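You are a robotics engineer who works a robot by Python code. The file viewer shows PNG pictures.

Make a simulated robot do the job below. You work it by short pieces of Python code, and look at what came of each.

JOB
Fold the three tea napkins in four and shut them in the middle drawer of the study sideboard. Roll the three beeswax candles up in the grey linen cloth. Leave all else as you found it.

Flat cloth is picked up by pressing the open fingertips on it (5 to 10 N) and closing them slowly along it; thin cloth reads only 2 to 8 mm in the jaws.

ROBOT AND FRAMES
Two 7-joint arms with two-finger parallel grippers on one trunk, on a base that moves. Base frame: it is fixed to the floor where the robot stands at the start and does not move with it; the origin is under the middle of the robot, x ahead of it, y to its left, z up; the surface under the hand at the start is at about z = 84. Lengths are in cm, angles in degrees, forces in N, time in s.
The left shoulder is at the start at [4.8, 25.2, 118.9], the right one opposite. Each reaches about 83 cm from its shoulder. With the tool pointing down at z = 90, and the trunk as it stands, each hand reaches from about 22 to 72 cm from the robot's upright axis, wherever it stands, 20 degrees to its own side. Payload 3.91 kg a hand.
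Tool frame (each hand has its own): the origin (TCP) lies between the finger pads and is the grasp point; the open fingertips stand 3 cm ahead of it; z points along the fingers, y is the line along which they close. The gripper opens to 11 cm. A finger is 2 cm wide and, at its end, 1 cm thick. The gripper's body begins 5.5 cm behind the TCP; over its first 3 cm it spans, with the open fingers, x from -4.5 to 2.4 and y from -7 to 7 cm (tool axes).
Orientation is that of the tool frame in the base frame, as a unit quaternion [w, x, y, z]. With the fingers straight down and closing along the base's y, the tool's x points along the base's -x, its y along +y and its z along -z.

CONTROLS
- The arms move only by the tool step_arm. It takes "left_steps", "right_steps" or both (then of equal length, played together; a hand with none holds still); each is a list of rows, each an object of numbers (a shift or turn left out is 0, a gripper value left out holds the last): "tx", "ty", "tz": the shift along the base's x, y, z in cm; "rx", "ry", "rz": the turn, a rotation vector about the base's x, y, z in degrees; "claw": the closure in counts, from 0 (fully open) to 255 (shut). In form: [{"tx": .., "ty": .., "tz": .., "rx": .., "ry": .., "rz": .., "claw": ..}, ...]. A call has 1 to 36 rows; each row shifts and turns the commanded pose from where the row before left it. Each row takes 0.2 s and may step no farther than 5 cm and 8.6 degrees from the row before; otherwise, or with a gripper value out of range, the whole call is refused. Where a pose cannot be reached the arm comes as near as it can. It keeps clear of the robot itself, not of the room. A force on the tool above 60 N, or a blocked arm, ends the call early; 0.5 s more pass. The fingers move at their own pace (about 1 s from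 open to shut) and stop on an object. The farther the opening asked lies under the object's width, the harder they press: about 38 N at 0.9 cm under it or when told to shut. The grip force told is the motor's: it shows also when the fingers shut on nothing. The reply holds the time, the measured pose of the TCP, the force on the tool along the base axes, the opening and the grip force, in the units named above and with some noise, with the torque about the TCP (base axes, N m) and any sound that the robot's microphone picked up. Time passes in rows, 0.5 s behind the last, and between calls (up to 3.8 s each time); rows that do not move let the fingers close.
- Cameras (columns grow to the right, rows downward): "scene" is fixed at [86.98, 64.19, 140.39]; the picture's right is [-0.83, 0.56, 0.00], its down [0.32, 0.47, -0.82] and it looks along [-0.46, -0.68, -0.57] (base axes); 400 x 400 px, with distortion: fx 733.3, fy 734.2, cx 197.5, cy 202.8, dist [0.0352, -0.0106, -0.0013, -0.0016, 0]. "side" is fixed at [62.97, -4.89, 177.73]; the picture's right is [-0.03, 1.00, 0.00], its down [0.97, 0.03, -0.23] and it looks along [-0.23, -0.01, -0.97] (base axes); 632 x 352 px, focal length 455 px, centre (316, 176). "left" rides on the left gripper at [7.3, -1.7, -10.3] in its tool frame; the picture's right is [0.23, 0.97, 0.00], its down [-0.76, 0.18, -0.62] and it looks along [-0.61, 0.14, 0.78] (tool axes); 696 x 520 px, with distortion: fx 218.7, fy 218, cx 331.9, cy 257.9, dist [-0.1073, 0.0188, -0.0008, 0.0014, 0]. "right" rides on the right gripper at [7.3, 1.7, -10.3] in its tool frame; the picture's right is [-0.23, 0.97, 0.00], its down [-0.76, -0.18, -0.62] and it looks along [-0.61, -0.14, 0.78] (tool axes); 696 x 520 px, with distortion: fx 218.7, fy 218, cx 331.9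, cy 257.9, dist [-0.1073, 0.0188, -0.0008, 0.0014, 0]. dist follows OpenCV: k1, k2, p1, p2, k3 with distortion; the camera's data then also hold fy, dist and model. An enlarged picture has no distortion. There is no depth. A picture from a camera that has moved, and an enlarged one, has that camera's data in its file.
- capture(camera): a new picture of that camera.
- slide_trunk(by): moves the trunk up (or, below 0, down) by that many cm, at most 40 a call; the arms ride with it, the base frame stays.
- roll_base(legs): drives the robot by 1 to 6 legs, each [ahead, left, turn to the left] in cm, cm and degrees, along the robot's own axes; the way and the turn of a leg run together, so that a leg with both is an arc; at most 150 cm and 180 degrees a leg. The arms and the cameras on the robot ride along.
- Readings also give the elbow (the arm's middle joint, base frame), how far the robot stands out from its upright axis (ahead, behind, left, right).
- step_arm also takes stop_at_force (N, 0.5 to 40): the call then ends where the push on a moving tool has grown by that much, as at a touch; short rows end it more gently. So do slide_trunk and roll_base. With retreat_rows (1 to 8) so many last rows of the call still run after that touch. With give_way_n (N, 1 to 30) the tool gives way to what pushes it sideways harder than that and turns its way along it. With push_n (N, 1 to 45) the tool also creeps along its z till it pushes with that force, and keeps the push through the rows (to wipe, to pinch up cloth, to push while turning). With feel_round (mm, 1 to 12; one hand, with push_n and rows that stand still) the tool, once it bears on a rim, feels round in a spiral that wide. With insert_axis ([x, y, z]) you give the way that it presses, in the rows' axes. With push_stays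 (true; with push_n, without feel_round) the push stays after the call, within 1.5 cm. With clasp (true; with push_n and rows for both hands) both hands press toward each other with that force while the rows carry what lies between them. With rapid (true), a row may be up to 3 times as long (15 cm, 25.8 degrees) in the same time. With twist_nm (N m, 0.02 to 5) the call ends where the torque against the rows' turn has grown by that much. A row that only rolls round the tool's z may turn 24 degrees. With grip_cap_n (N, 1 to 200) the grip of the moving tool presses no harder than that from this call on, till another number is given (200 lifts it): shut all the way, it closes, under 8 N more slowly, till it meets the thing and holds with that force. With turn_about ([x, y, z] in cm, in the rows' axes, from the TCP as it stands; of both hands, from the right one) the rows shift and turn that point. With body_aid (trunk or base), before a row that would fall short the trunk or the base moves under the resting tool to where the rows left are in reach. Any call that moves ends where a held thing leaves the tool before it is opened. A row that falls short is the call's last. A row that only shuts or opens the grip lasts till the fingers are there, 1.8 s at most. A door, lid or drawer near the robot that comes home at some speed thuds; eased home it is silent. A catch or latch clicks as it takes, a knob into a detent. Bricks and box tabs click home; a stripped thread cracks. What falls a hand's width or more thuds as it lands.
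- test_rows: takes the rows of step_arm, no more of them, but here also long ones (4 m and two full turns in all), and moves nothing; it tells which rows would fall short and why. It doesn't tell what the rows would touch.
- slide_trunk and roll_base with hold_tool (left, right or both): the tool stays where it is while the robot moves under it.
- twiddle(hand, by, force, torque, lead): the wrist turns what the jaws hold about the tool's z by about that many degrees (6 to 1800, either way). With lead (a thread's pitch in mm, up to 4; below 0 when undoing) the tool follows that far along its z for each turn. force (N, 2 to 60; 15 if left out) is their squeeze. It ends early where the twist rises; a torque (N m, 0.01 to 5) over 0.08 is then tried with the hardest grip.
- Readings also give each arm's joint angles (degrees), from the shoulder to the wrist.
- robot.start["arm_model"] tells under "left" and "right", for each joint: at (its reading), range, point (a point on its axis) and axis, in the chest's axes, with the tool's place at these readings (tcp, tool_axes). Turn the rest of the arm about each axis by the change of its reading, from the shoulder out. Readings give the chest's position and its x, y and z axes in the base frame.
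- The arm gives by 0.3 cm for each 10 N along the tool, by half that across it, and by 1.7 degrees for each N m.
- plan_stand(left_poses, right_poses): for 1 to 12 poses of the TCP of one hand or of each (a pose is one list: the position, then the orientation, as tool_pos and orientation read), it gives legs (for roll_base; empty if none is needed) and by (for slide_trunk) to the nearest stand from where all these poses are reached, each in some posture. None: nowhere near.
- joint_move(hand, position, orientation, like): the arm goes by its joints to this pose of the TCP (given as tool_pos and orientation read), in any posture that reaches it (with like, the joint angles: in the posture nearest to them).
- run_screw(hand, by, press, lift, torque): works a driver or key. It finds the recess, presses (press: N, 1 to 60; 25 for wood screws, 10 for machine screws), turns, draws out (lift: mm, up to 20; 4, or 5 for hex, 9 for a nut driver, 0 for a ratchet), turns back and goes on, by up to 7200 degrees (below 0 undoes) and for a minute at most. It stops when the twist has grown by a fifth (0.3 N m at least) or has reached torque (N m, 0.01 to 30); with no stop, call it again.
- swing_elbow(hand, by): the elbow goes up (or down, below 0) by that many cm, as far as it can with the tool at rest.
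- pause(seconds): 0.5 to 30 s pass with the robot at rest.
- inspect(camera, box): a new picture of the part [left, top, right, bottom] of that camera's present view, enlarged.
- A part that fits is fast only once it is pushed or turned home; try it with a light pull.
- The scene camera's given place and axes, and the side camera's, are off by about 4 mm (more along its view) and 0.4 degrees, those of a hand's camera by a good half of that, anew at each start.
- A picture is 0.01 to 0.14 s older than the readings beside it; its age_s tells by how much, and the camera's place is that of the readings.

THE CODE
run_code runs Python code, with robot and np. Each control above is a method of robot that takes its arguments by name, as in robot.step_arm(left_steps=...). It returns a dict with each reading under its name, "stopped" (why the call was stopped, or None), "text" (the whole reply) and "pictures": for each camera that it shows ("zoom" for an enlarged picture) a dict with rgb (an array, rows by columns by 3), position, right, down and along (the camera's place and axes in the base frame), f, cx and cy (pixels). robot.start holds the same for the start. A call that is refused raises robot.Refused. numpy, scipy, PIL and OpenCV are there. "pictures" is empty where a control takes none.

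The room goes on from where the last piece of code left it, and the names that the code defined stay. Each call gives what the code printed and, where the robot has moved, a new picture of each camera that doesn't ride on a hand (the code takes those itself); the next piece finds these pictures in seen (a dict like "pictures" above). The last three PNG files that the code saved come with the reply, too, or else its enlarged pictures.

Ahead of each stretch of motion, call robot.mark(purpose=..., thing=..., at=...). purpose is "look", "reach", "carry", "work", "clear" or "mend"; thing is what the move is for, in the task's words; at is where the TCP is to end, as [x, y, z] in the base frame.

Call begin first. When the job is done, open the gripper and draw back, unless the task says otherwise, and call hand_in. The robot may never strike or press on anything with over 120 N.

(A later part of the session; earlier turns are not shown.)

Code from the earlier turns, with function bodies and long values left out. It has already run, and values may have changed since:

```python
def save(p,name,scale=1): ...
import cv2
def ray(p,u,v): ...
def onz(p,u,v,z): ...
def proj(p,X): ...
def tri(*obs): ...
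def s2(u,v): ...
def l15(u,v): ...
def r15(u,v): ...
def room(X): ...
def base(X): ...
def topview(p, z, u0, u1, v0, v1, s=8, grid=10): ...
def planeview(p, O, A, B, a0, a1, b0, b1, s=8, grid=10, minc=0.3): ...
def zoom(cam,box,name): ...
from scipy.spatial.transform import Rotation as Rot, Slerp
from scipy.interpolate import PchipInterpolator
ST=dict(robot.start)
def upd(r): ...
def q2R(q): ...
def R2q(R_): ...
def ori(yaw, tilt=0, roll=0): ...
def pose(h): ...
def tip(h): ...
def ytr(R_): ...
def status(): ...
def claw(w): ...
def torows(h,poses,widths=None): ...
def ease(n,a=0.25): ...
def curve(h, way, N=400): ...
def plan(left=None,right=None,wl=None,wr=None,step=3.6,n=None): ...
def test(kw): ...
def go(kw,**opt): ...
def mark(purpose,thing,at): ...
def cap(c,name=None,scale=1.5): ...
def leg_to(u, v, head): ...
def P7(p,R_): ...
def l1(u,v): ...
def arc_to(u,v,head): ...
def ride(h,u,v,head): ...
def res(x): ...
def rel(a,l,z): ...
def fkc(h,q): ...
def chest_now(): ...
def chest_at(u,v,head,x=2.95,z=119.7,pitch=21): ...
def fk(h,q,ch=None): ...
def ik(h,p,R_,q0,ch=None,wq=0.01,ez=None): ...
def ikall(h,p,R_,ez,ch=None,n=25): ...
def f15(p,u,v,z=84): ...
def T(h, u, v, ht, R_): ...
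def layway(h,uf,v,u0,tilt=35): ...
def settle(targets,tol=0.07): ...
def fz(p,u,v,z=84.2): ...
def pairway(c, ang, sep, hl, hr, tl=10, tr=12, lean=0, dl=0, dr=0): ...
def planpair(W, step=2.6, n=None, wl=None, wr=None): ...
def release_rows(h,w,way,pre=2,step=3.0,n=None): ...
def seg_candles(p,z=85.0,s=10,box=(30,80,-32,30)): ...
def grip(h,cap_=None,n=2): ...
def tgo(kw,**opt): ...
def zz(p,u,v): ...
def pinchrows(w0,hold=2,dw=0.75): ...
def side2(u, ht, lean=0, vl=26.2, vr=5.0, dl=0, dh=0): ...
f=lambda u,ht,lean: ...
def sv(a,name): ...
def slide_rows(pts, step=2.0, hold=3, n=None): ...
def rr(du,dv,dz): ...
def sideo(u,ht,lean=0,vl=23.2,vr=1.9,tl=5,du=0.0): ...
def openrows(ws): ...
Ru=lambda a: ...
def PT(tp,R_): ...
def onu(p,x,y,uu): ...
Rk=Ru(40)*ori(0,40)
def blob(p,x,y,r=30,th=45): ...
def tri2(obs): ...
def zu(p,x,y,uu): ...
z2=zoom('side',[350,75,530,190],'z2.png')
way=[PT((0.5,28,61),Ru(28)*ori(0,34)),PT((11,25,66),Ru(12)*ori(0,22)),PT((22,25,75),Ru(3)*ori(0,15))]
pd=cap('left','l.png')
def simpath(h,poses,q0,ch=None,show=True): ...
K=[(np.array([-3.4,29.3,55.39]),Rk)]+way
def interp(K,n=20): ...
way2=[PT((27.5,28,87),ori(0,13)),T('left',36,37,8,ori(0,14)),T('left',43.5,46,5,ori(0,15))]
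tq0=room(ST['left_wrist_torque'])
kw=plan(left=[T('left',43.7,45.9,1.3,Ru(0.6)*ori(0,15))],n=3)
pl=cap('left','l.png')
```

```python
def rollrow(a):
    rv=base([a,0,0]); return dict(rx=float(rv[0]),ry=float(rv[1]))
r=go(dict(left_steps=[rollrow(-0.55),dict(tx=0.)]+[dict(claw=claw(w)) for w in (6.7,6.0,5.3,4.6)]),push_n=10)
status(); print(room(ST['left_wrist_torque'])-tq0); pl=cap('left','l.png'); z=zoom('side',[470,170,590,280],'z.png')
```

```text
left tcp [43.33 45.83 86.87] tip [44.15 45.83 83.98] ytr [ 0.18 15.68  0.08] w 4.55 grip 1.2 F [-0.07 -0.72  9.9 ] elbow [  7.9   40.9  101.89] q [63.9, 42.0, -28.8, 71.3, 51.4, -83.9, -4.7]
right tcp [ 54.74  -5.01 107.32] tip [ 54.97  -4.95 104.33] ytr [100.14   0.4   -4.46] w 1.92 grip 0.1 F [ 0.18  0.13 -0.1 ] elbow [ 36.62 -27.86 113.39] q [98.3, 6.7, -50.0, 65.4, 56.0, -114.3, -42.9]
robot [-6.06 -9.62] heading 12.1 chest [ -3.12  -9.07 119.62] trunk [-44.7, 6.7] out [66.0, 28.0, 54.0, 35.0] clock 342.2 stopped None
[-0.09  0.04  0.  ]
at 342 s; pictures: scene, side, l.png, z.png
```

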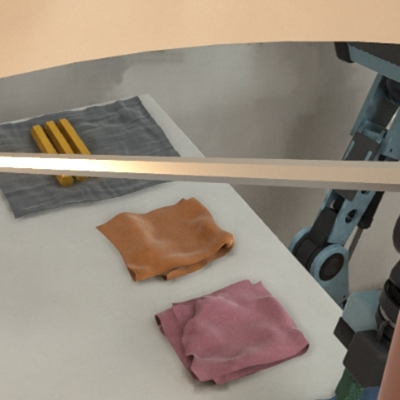

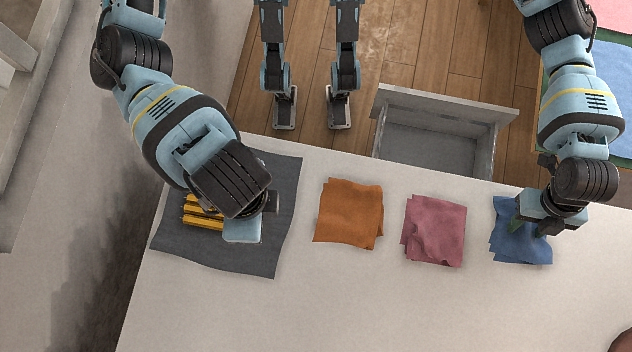

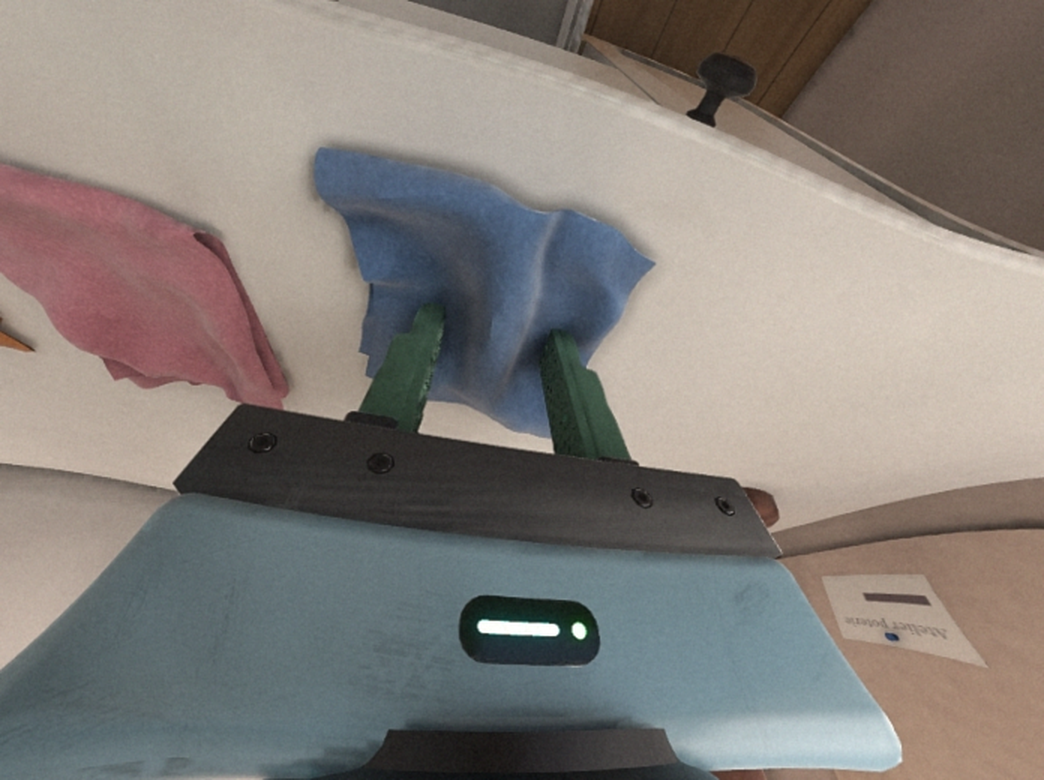

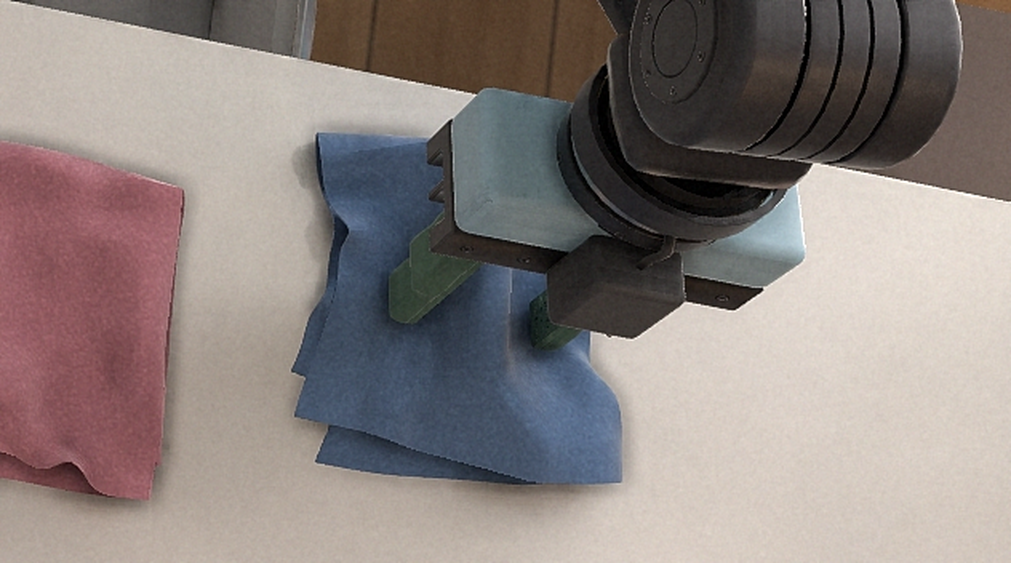

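```python
r=go(dict(left_steps=pinchrows(4.6,hold=0)),push_n=10)
print(ST['left_width'],ST['left_grasp_force'])
mark('carry','blue tea napkin',PT((31.5,28,34.3),ori(0,15))[0])
kw=plan(left=[T('left',43.6,45.4,4,ori(0,15)),T('left',41.5,43.5,8.5,ori(0,15))],step=2.2); tgo(kw)
status(); pl=cap('left','l.png'); z=zoom('side',[460,150,590,280],'z.png')
```

```text
0.74 23.8
left tcp [40.69 43.56 94.54] tip [41.43 43.55 91.63] ytr [-0.01 14.2  -0.14] w 0.63 grip 20.0 F [ 0.15 -0.28 -0.2 ] elbow [  6.55  42.71 103.61] q [65.0, 46.6, -26.0, 85.6, 55.3, -96.6, 2.8]
right tcp [ 54.79  -4.95 107.33] tip [ 55.02  -4.89 104.34] ytr [100.14   0.4   -4.46] w 1.92 grip 0.1 F [ 0.12 -0.08  0.  ] elbow [ 36.6  -27.83 113.49] q [98.3, 6.7, -49.9, 65.4, 56.1, -114.3, -42.9]
robot [-6.06 -9.62] heading 12.1 chest [ -3.04  -9.   119.62] trunk [-44.7, 6.7] out [66.0, 28.0, 56.0, 35.0] clock 346.4 stopped None
at 347 s; pictures: scene, side, l.png, z.png
```

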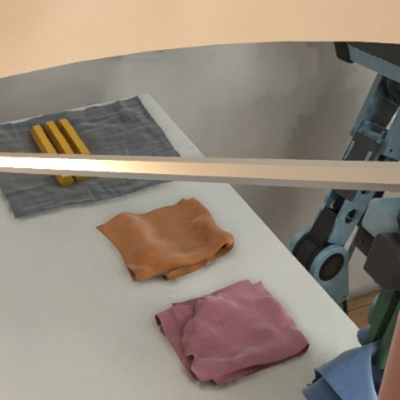

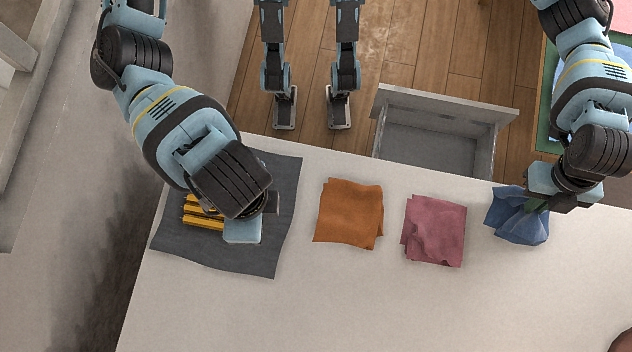

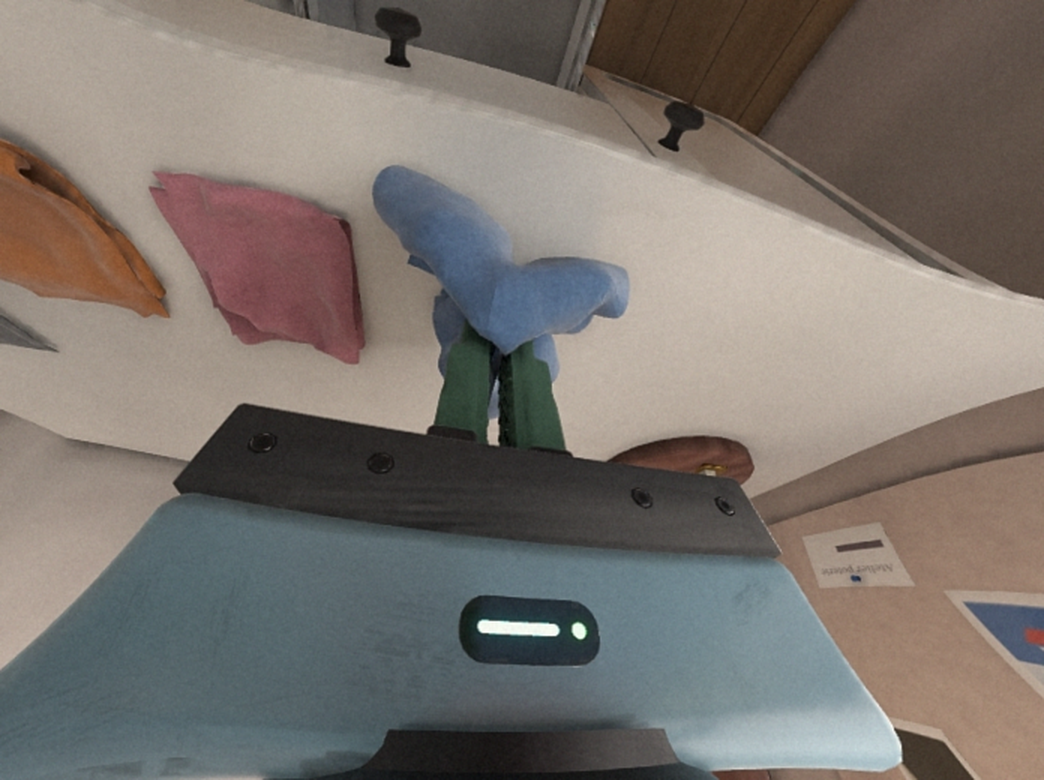

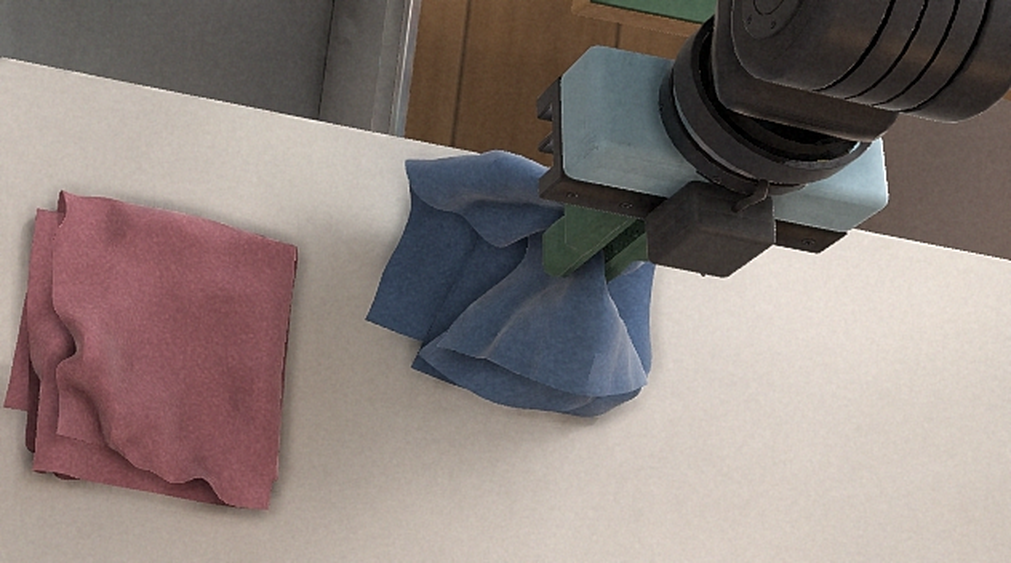

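```python
z1=zoom('scene',[290,310,400,400],'z1.png'); z2=zoom('left',[230,90,440,290],'z2.png'); z3=zoom('side',[475,175,565,255],'z3.png')
```

```text
at 347 s; pictures: z1.png, z2.png, z3.png
```

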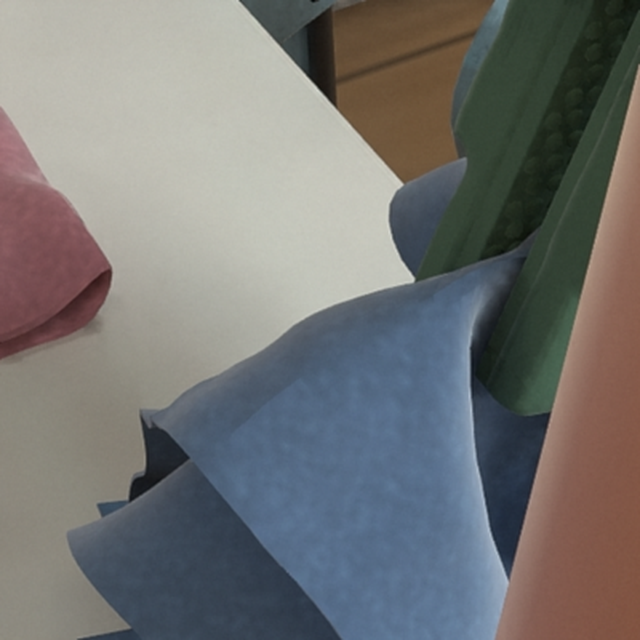

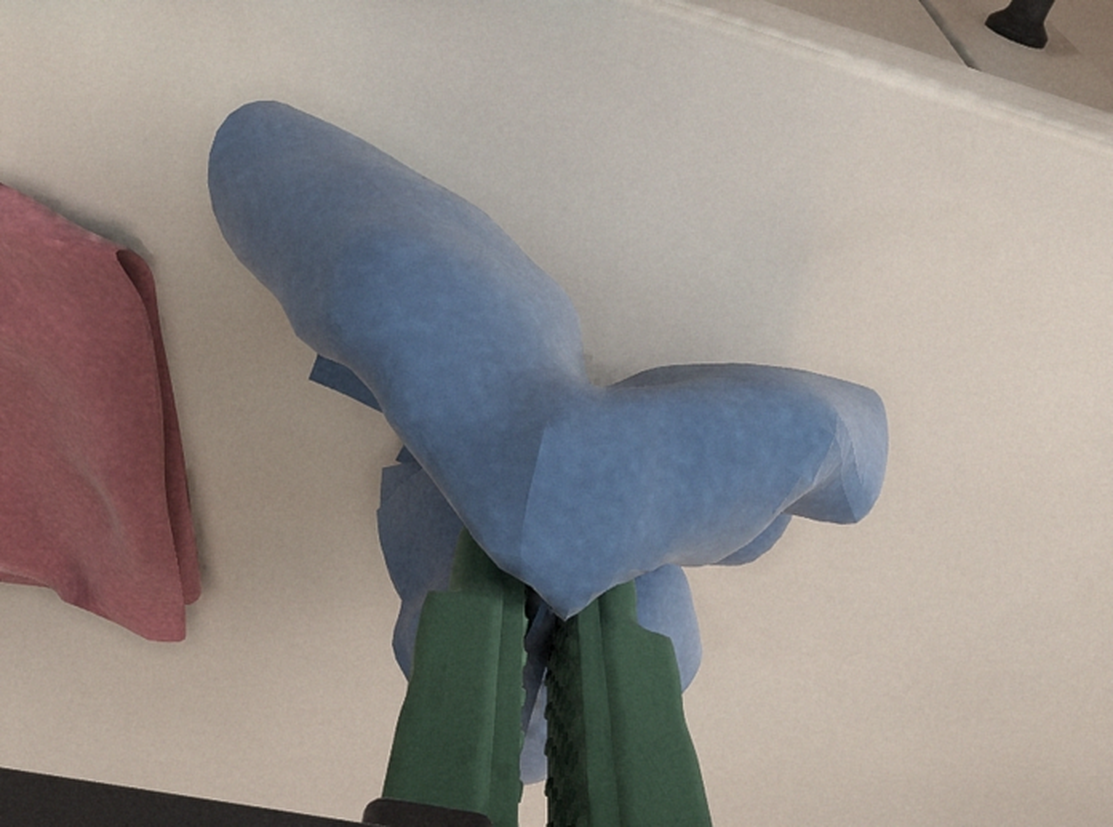

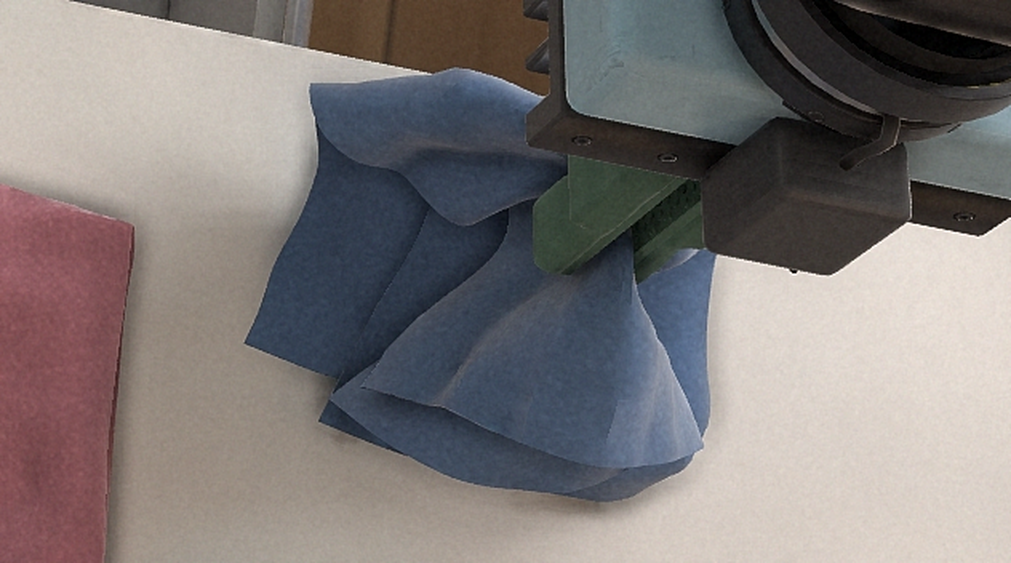

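```python
pr=cap('right','r.png'); print(proj(pr,base(np.array([[42,43,88.]]))))
```

```text
[[394.75 347.61]]
at 347 s; pictures: r.png
```

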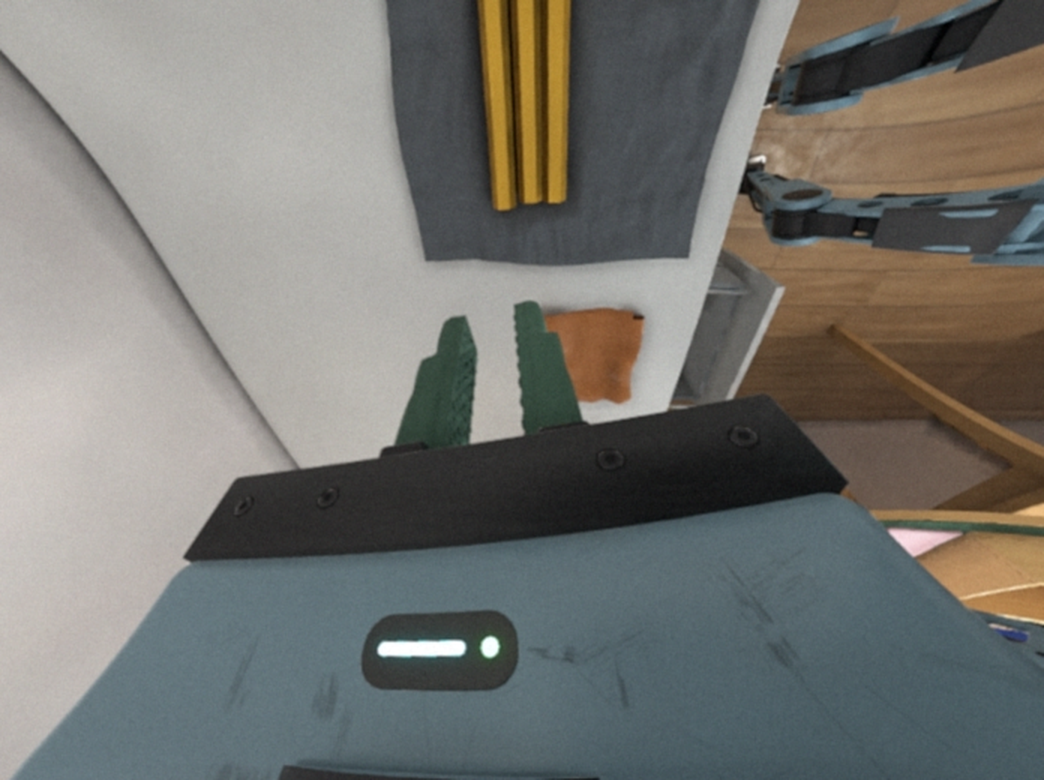

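```python
mark('carry','blue tea napkin',PT((19.5,26,34.3),ori(0,15))[0])
way=[PT((35,38,96),ori(0,15)),PT((27,31,94),ori(0,13)),PT((24.5,27,84),ori(0,14))]
o=simpath('left',interp([pose('left')]+way,10),ST['left_joint angles'])
kw=plan(left=way,step=2.8); print(len(kw['left_steps']))
tgo(kw); status()
pl=cap('left','l.png'); z=zoom('side',[370,90,530,210],'z.png')
```

```text
[ 64.  50. -27.  93.  59. -98.   8.] 0.0 [  5.2  43.8 104.5]
[  62.   56.  -27.  107.   65. -100.   18.] 0.0 [  2.2  45.5 105.7]
[ 56.  62. -27. 121.  68. -98.  29.] 0.0 [ -1.2  46.6 106.6]
[ 50.  65. -28. 131.  67. -97.  37.] 0.0 [ -3.1  46.9 106.6]
[ 43.  64. -33. 135.  57. -90.  42.] 0.0 [ -4.8  46.4 105.1]
[ 39.  63. -37. 133.  50. -86.  42.] 0.0 [ -5.3  45.7 103.5]
15
left tcp [23.76 26.98 86.76] tip [24.49 26.98 83.85] ytr [-0.27 14.07  0.12] w 0.63 grip 20.0 F [-0.08 -0.12  0.2 ] elbow [ -5.74  45.01 102.29] q [35.7, 60.5, -32.9, 133.1, 49.3, -87.7, 40.1]
right tcp [ 54.78  -4.96 107.32] tip [ 55.01  -4.89 104.33] ytr [100.14   0.4   -4.46] w 1.92 grip 0.1 F [ 0.18  0.13 -0.1 ] elbow [ 36.61 -27.85 113.4 ] q [98.4, 6.7, -49.9, 65.4, 56.1, -114.3, -42.9]
robot [-6.06 -9.62] heading 12.1 chest [ -3.03  -9.   119.58] trunk [-44.7, 6.7] out [66.0, 28.0, 61.0, 35.0] clock 349.9 stopped None
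at 351 s; pictures: scene, side, l.png, z.png
```

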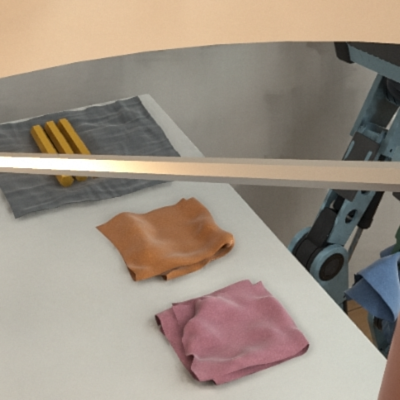

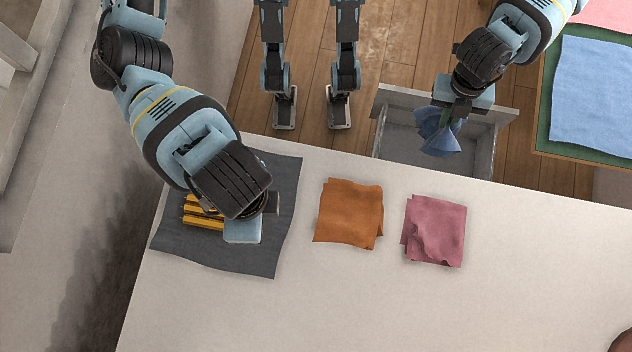

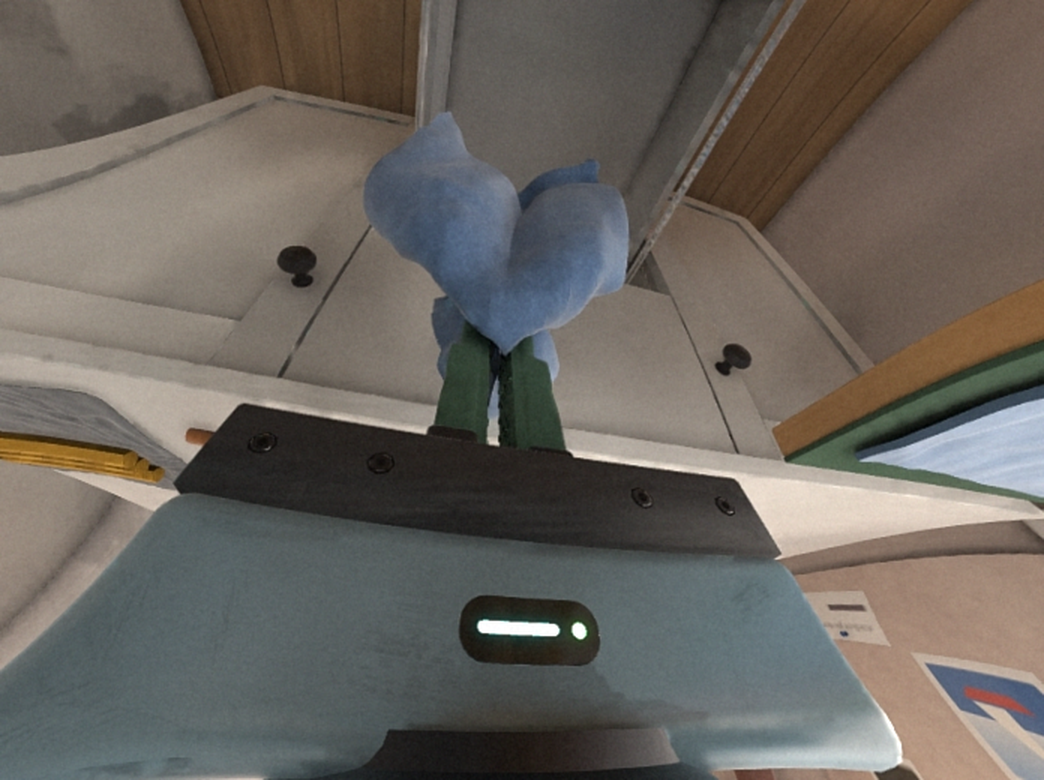

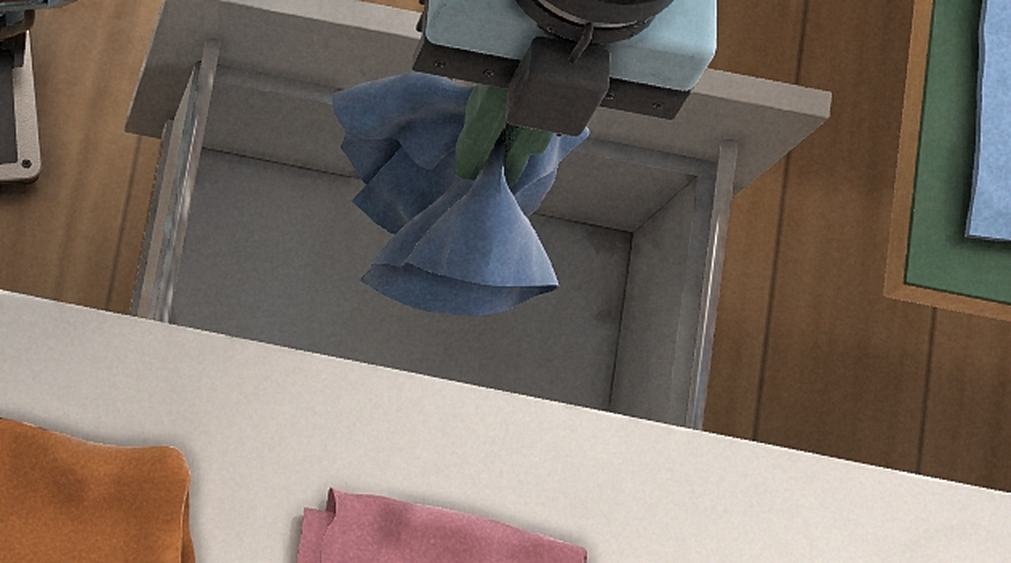

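```python
for a_ in ((447,113),(596,160),(366,185)):
    for b_ in ((354,201),(341,143),(334,97),(589,130)):
        X,e=tri2([(pl,a_[0]/1.5-.17,a_[1]/1.5-.17),(z,b_[0]/1.6-.19,b_[1]/1.6-.19)])
        if e[0]<0.8: print(a_,b_,X.round(1),round(e[0],2))
way=[PT((25,25.5,70),ori(0,17)),PT((28.5,25.5,58),ori(0,22))]
o=simpath('left',interp([pose('left')]+way,10),ST['left_joint angles'])
z1=zoom('left',[230,60,440,260],'z1.png'); z2=zoom('scene',[320,240,400,360],'z2.png')
```

```text
(447, 113) (341, 143) [19.5 22.1 70.9] 0.19
(447, 113) (334, 97) [18.6 21.8 73.6] 0.66
(366, 185) (334, 97) [20.9 20.1 79.9] 0.14
[ 33.  59. -36. 131.  45. -84.  40.] 0.0 [ -6.2  44.4 101.2]
[ 30.  56. -40. 125.  36. -77.  39.] 0.0 [-6.8 42.9 99. ]
[ 28.  52. -43. 117.  30. -69.  38.] 0.0 [-7.2 41.3 97.1]
[ 26.  47. -45. 108.  26. -61.  36.] 0.0 [-7.1 39.5 95.1]
[ 27.  42. -47.  96.  22. -53.  34.] 0.0 [-6.1 37.3 93.1]
[ 28.  39. -48.  90.  21. -49.  33.] 0.0 [-5.2 36.1 92.2]
at 351 s; pictures: z1.png, z2.png
```

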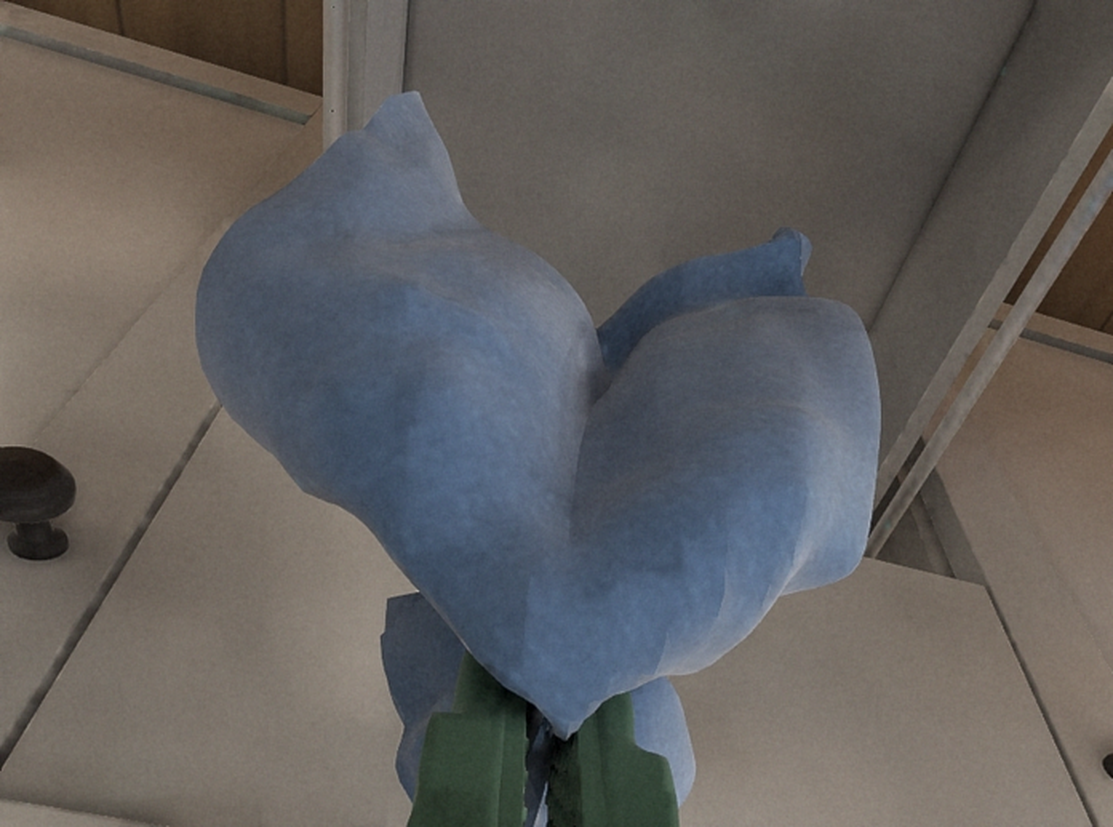

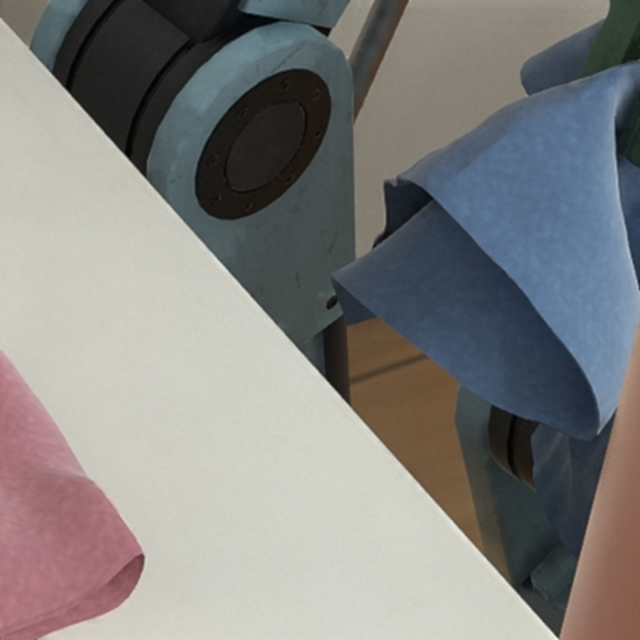

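```python
way=[PT((24.8,25.5,70),ori(0,17)),PT((28.5,25.5,58.5),ori(0,22))]
kw=plan(left=way,step=3.2); print(len(kw['left_steps']))
tgo(kw); status()
pl=cap('left','l.png')
```

```text
11
left tcp [27.44 25.41 61.36] tip [28.57 25.4  58.58] ytr [ 0.16 22.12 -0.29] w 0.63 grip 20.4 F [-0.14 -0.33 -0.1 ] elbow [-5.71 35.76 91.89] q [27.0, 38.7, -44.8, 91.5, 21.6, -50.1, 30.9]
right tcp [ 54.8   -4.96 107.31] tip [ 55.03  -4.9  104.32] ytr [100.14   0.4   -4.46] w 1.92 grip 0.0 F [0.16 0.23 0.  ] elbow [ 36.61 -27.85 113.4 ] q [98.4, 6.7, -49.9, 65.4, 56.1, -114.3, -42.9]
robot [-6.06 -9.62] heading 12.1 chest [ -3.01  -9.   119.58] trunk [-44.7, 6.7] out [66.0, 28.0, 53.0, 35.0] clock 353.3 stopped None
at 354 s; pictures: scene, side, l.png
```

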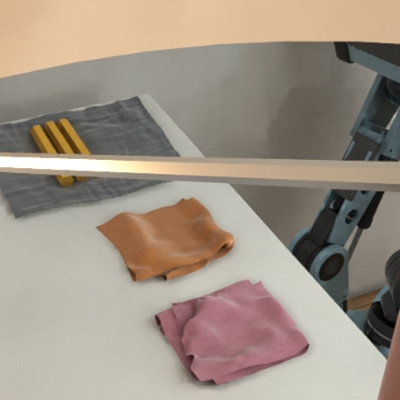

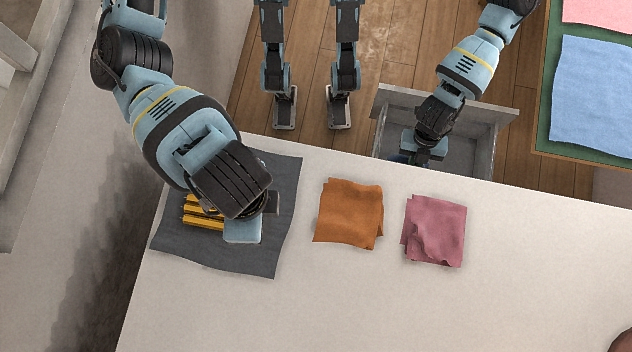

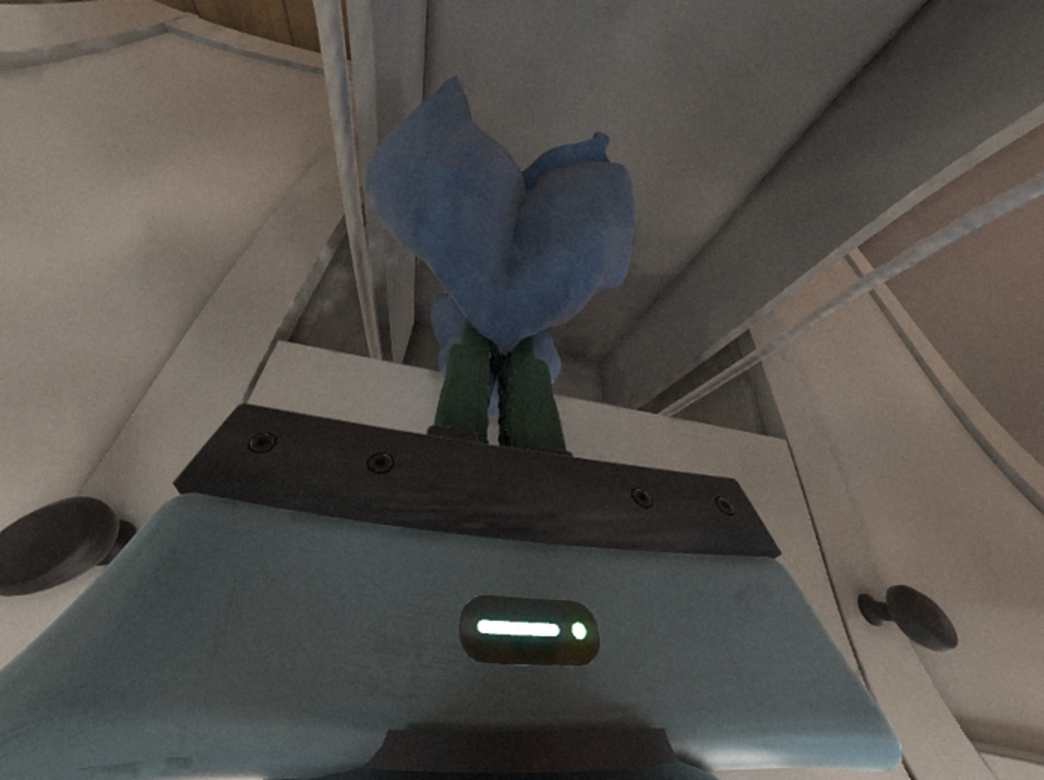

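```python
r=upd(robot.slide_trunk(by=-9)); status()
kw=plan(left=[PT((33,26.8,49.3),ori(0,24))],n=4); tgo(kw); status()
pl=cap('left','l.png'); z1=zoom('left',[230,30,440,240],'z1.png')
```

```text
left tcp [27.41 25.54 52.48] tip [28.53 25.53 49.7 ] ytr [ 0.17 21.9  -0.31] w 0.63 grip 20.5 F [-0.38 -0.17 -0.3 ] elbow [-7.86 32.92 80.41] q [25.0, 32.9, -29.6, 96.6, 18.6, -54.8, 20.3]
right tcp [54.72 -4.93 98.43] tip [54.94 -4.86 95.44] ytr [100.14   0.4   -4.46] w 1.92 grip 0.1 F [ 0.06  0.21 -0.3 ] elbow [ 39.19 -29.32 103.89] q [107.9, 10.2, -53.0, 73.5, 62.0, -115.4, -36.6]
robot [-6.06 -9.62] heading 12.1 chest [ -0.59  -8.46 110.23] trunk [-35.7, 15.7] out [66.0, 30.0, 50.0, 37.0] clock 355.3 stopped None
left tcp [31.78 26.78 51.87] tip [33.   26.79 49.13] ytr [-0.11 23.97  0.28] w 0.63 grip 21.1 F [-0.04 -0.92  0.2 ] elbow [-4.4  32.34 79.81] q [31.4, 30.2, -30.3, 88.6, 20.0, -51.9, 17.1]
right tcp [54.73 -4.95 98.32] tip [54.96 -4.89 95.33] ytr [100.14   0.4   -4.46] w 1.92 grip 0.1 F [0.18 0.13 0.1 ] elbow [ 39.21 -29.22 103.8 ] q [107.8, 10.2, -53.0, 73.4, 62.0, -115.3, -36.7]
robot [-6.06 -9.62] heading 12.1 chest [ -0.58  -8.47 110.23] trunk [-35.7, 15.7] out [66.0, 30.0, 49.0, 37.0] clock 356.8 stopped None
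at 357 s; pictures: scene, side, l.png, z1.png
```

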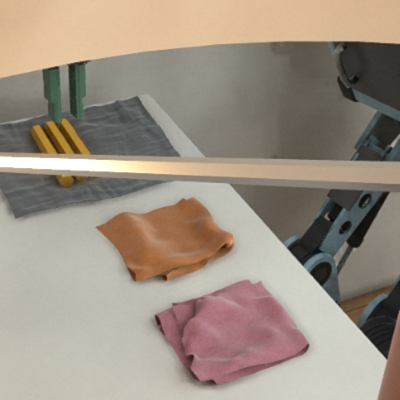

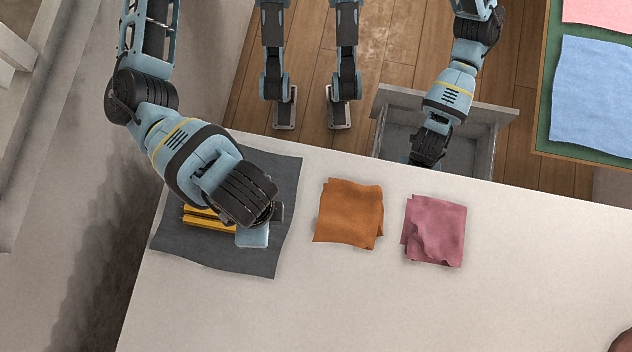

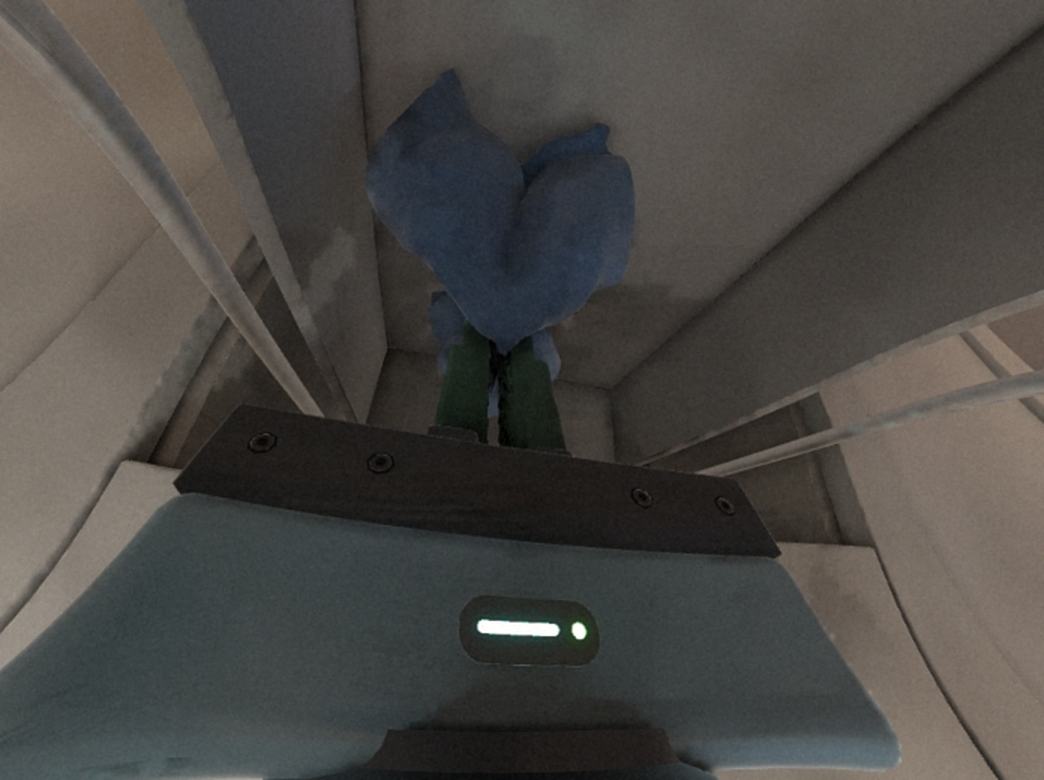

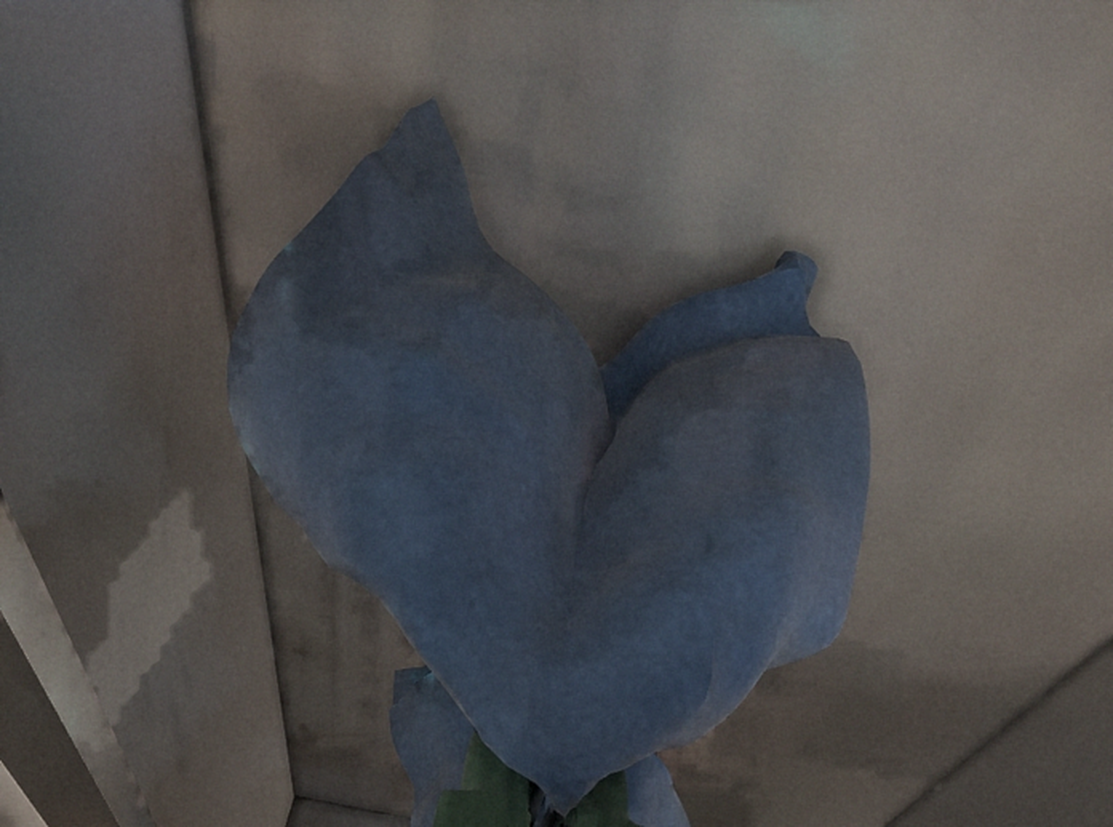

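```python
way=[PT((32.6,26.8,47.2),ori(0,24)),PT((29.8,26.8,45.6),ori(0,23)),PT((26.8,26.8,43),ori(0,21)),PT((23.9,26.8,40),ori(0,19)),PT((21.3,26.8,37.3),ori(0,16.5)),PT((19.7,26.8,35.6),ori(0,15))]
kw=plan(left=way,step=1.8); print(len(kw['left_steps']))
tgo(kw); status(); tq0=room(ST['left_wrist_torque'])
pl=cap('left','l.png'); z=zoom('side',[370,90,500,190],'z.png')
```

```text
14
left tcp [19.19 26.85 38.75] tip [19.9  26.84 35.83] ytr [-0.11 13.62 -0.17] w 0.63 grip 21.4 F [4.55 0.1  6.5 ] elbow [-7.29 29.69 78.7 ] q [25.2, 26.9, -34.1, 68.4, 21.0, -37.6, 12.9]
right tcp [54.76 -4.98 98.28] tip [54.98 -4.92 95.29] ytr [100.14   0.4   -4.46] w 1.92 grip 0.0 F [0.08 0.12 0.  ] elbow [ 39.21 -29.3  103.8 ] q [107.8, 10.2, -53.1, 73.4, 62.0, -115.3, -36.7]
robot [-6.06 -9.62] heading 12.0 chest [ -0.55  -8.49 110.24] trunk [-35.7, 15.7] out [66.0, 30.0, 46.0, 37.0] clock 360.6 stopped None
at 361 s; pictures: scene, side, l.png, z.png
```

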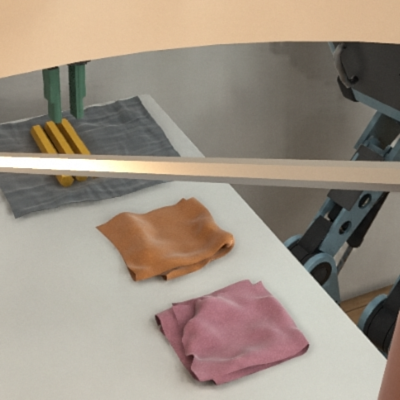

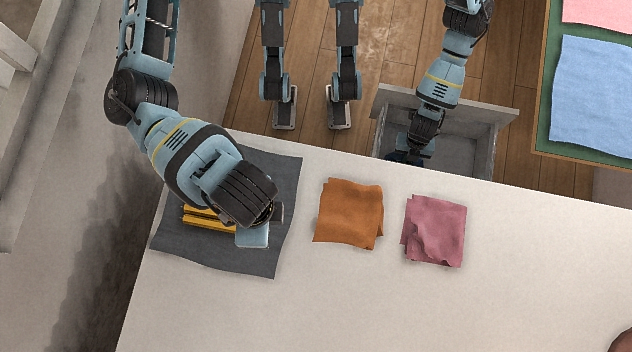

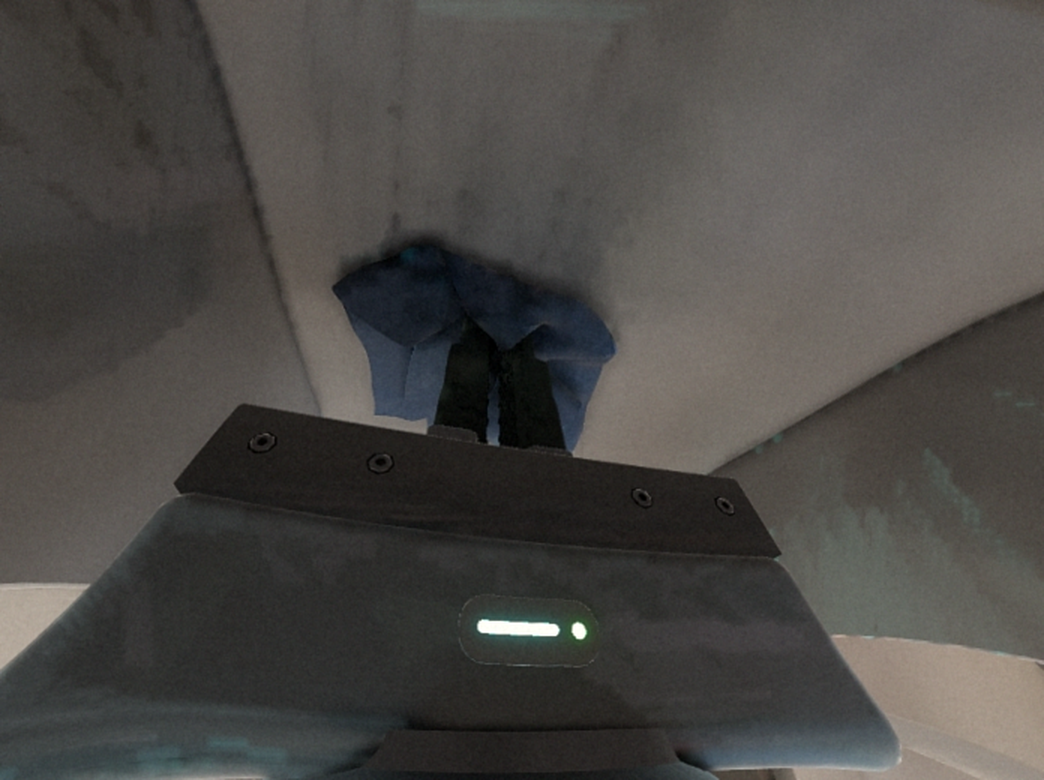

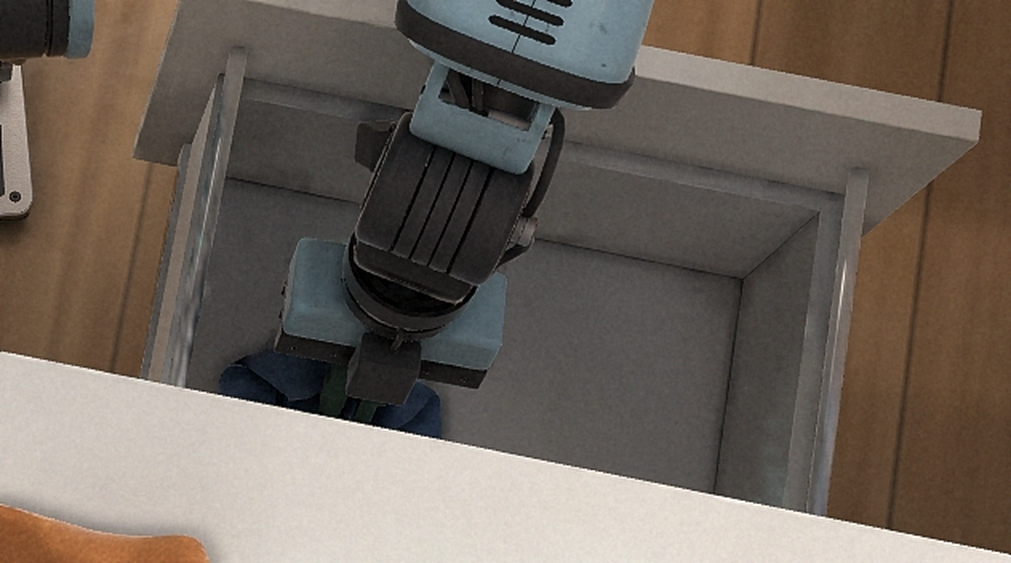

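```python
print(tq0)
kw=plan(left=[PT((20.0,26.8,35.9),ori(0,4))],n=3); tgo(kw); status(); tq0=room(ST['left_wrist_torque']); print(tq0)
def bright(im,g=0.55):
    a=np.asarray(im).astype(float); a=a/np.percentile(a,99.5); return (np.clip(a,0,1)**g*255).astype(np.uint8)
pl=cap('left'); z=robot.inspect(camera='left',box=[200,120,450,320])['pictures']['zoom']
sv(cv2.resize(bright(z['rgb']),None,fx=1.5,fy=1.5,interpolation=cv2.INTER_CUBIC),'z.png')
sv(bright(topview(z,34.2,8,34,14,40,s=24,grid=5)),'tv.png')
```

```text
[0.   0.72 0.08]
left tcp [19.45 26.73 38.74] tip [19.74 26.73 35.75] ytr [ 0.16  5.65 -0.09] w 0.67 grip 20.8 F [ 0.13 -0.18  1.7 ] elbow [-5.03 29.57 78.5 ] q [29.4, 25.7, -35.6, 66.1, 24.3, -47.1, 11.3]
right tcp [54.73 -4.95 98.31] tip [54.96 -4.89 95.32] ytr [100.14   0.4   -4.46] w 1.92 grip 0.0 F [0.18 0.13 0.  ] elbow [ 39.21 -29.3  103.8 ] q [107.8, 10.2, -53.0, 73.4, 62.0, -115.3, -36.7]
robot [-6.06 -9.62] heading 12.1 chest [ -0.58  -8.47 110.23] trunk [-35.7, 15.7] out [66.0, 30.0, 46.0, 37.0] clock 361.7 stopped None
[ 0.11 -0.08  0.01]
at 362 s; pictures: scene, side, z.png, tv.png
```

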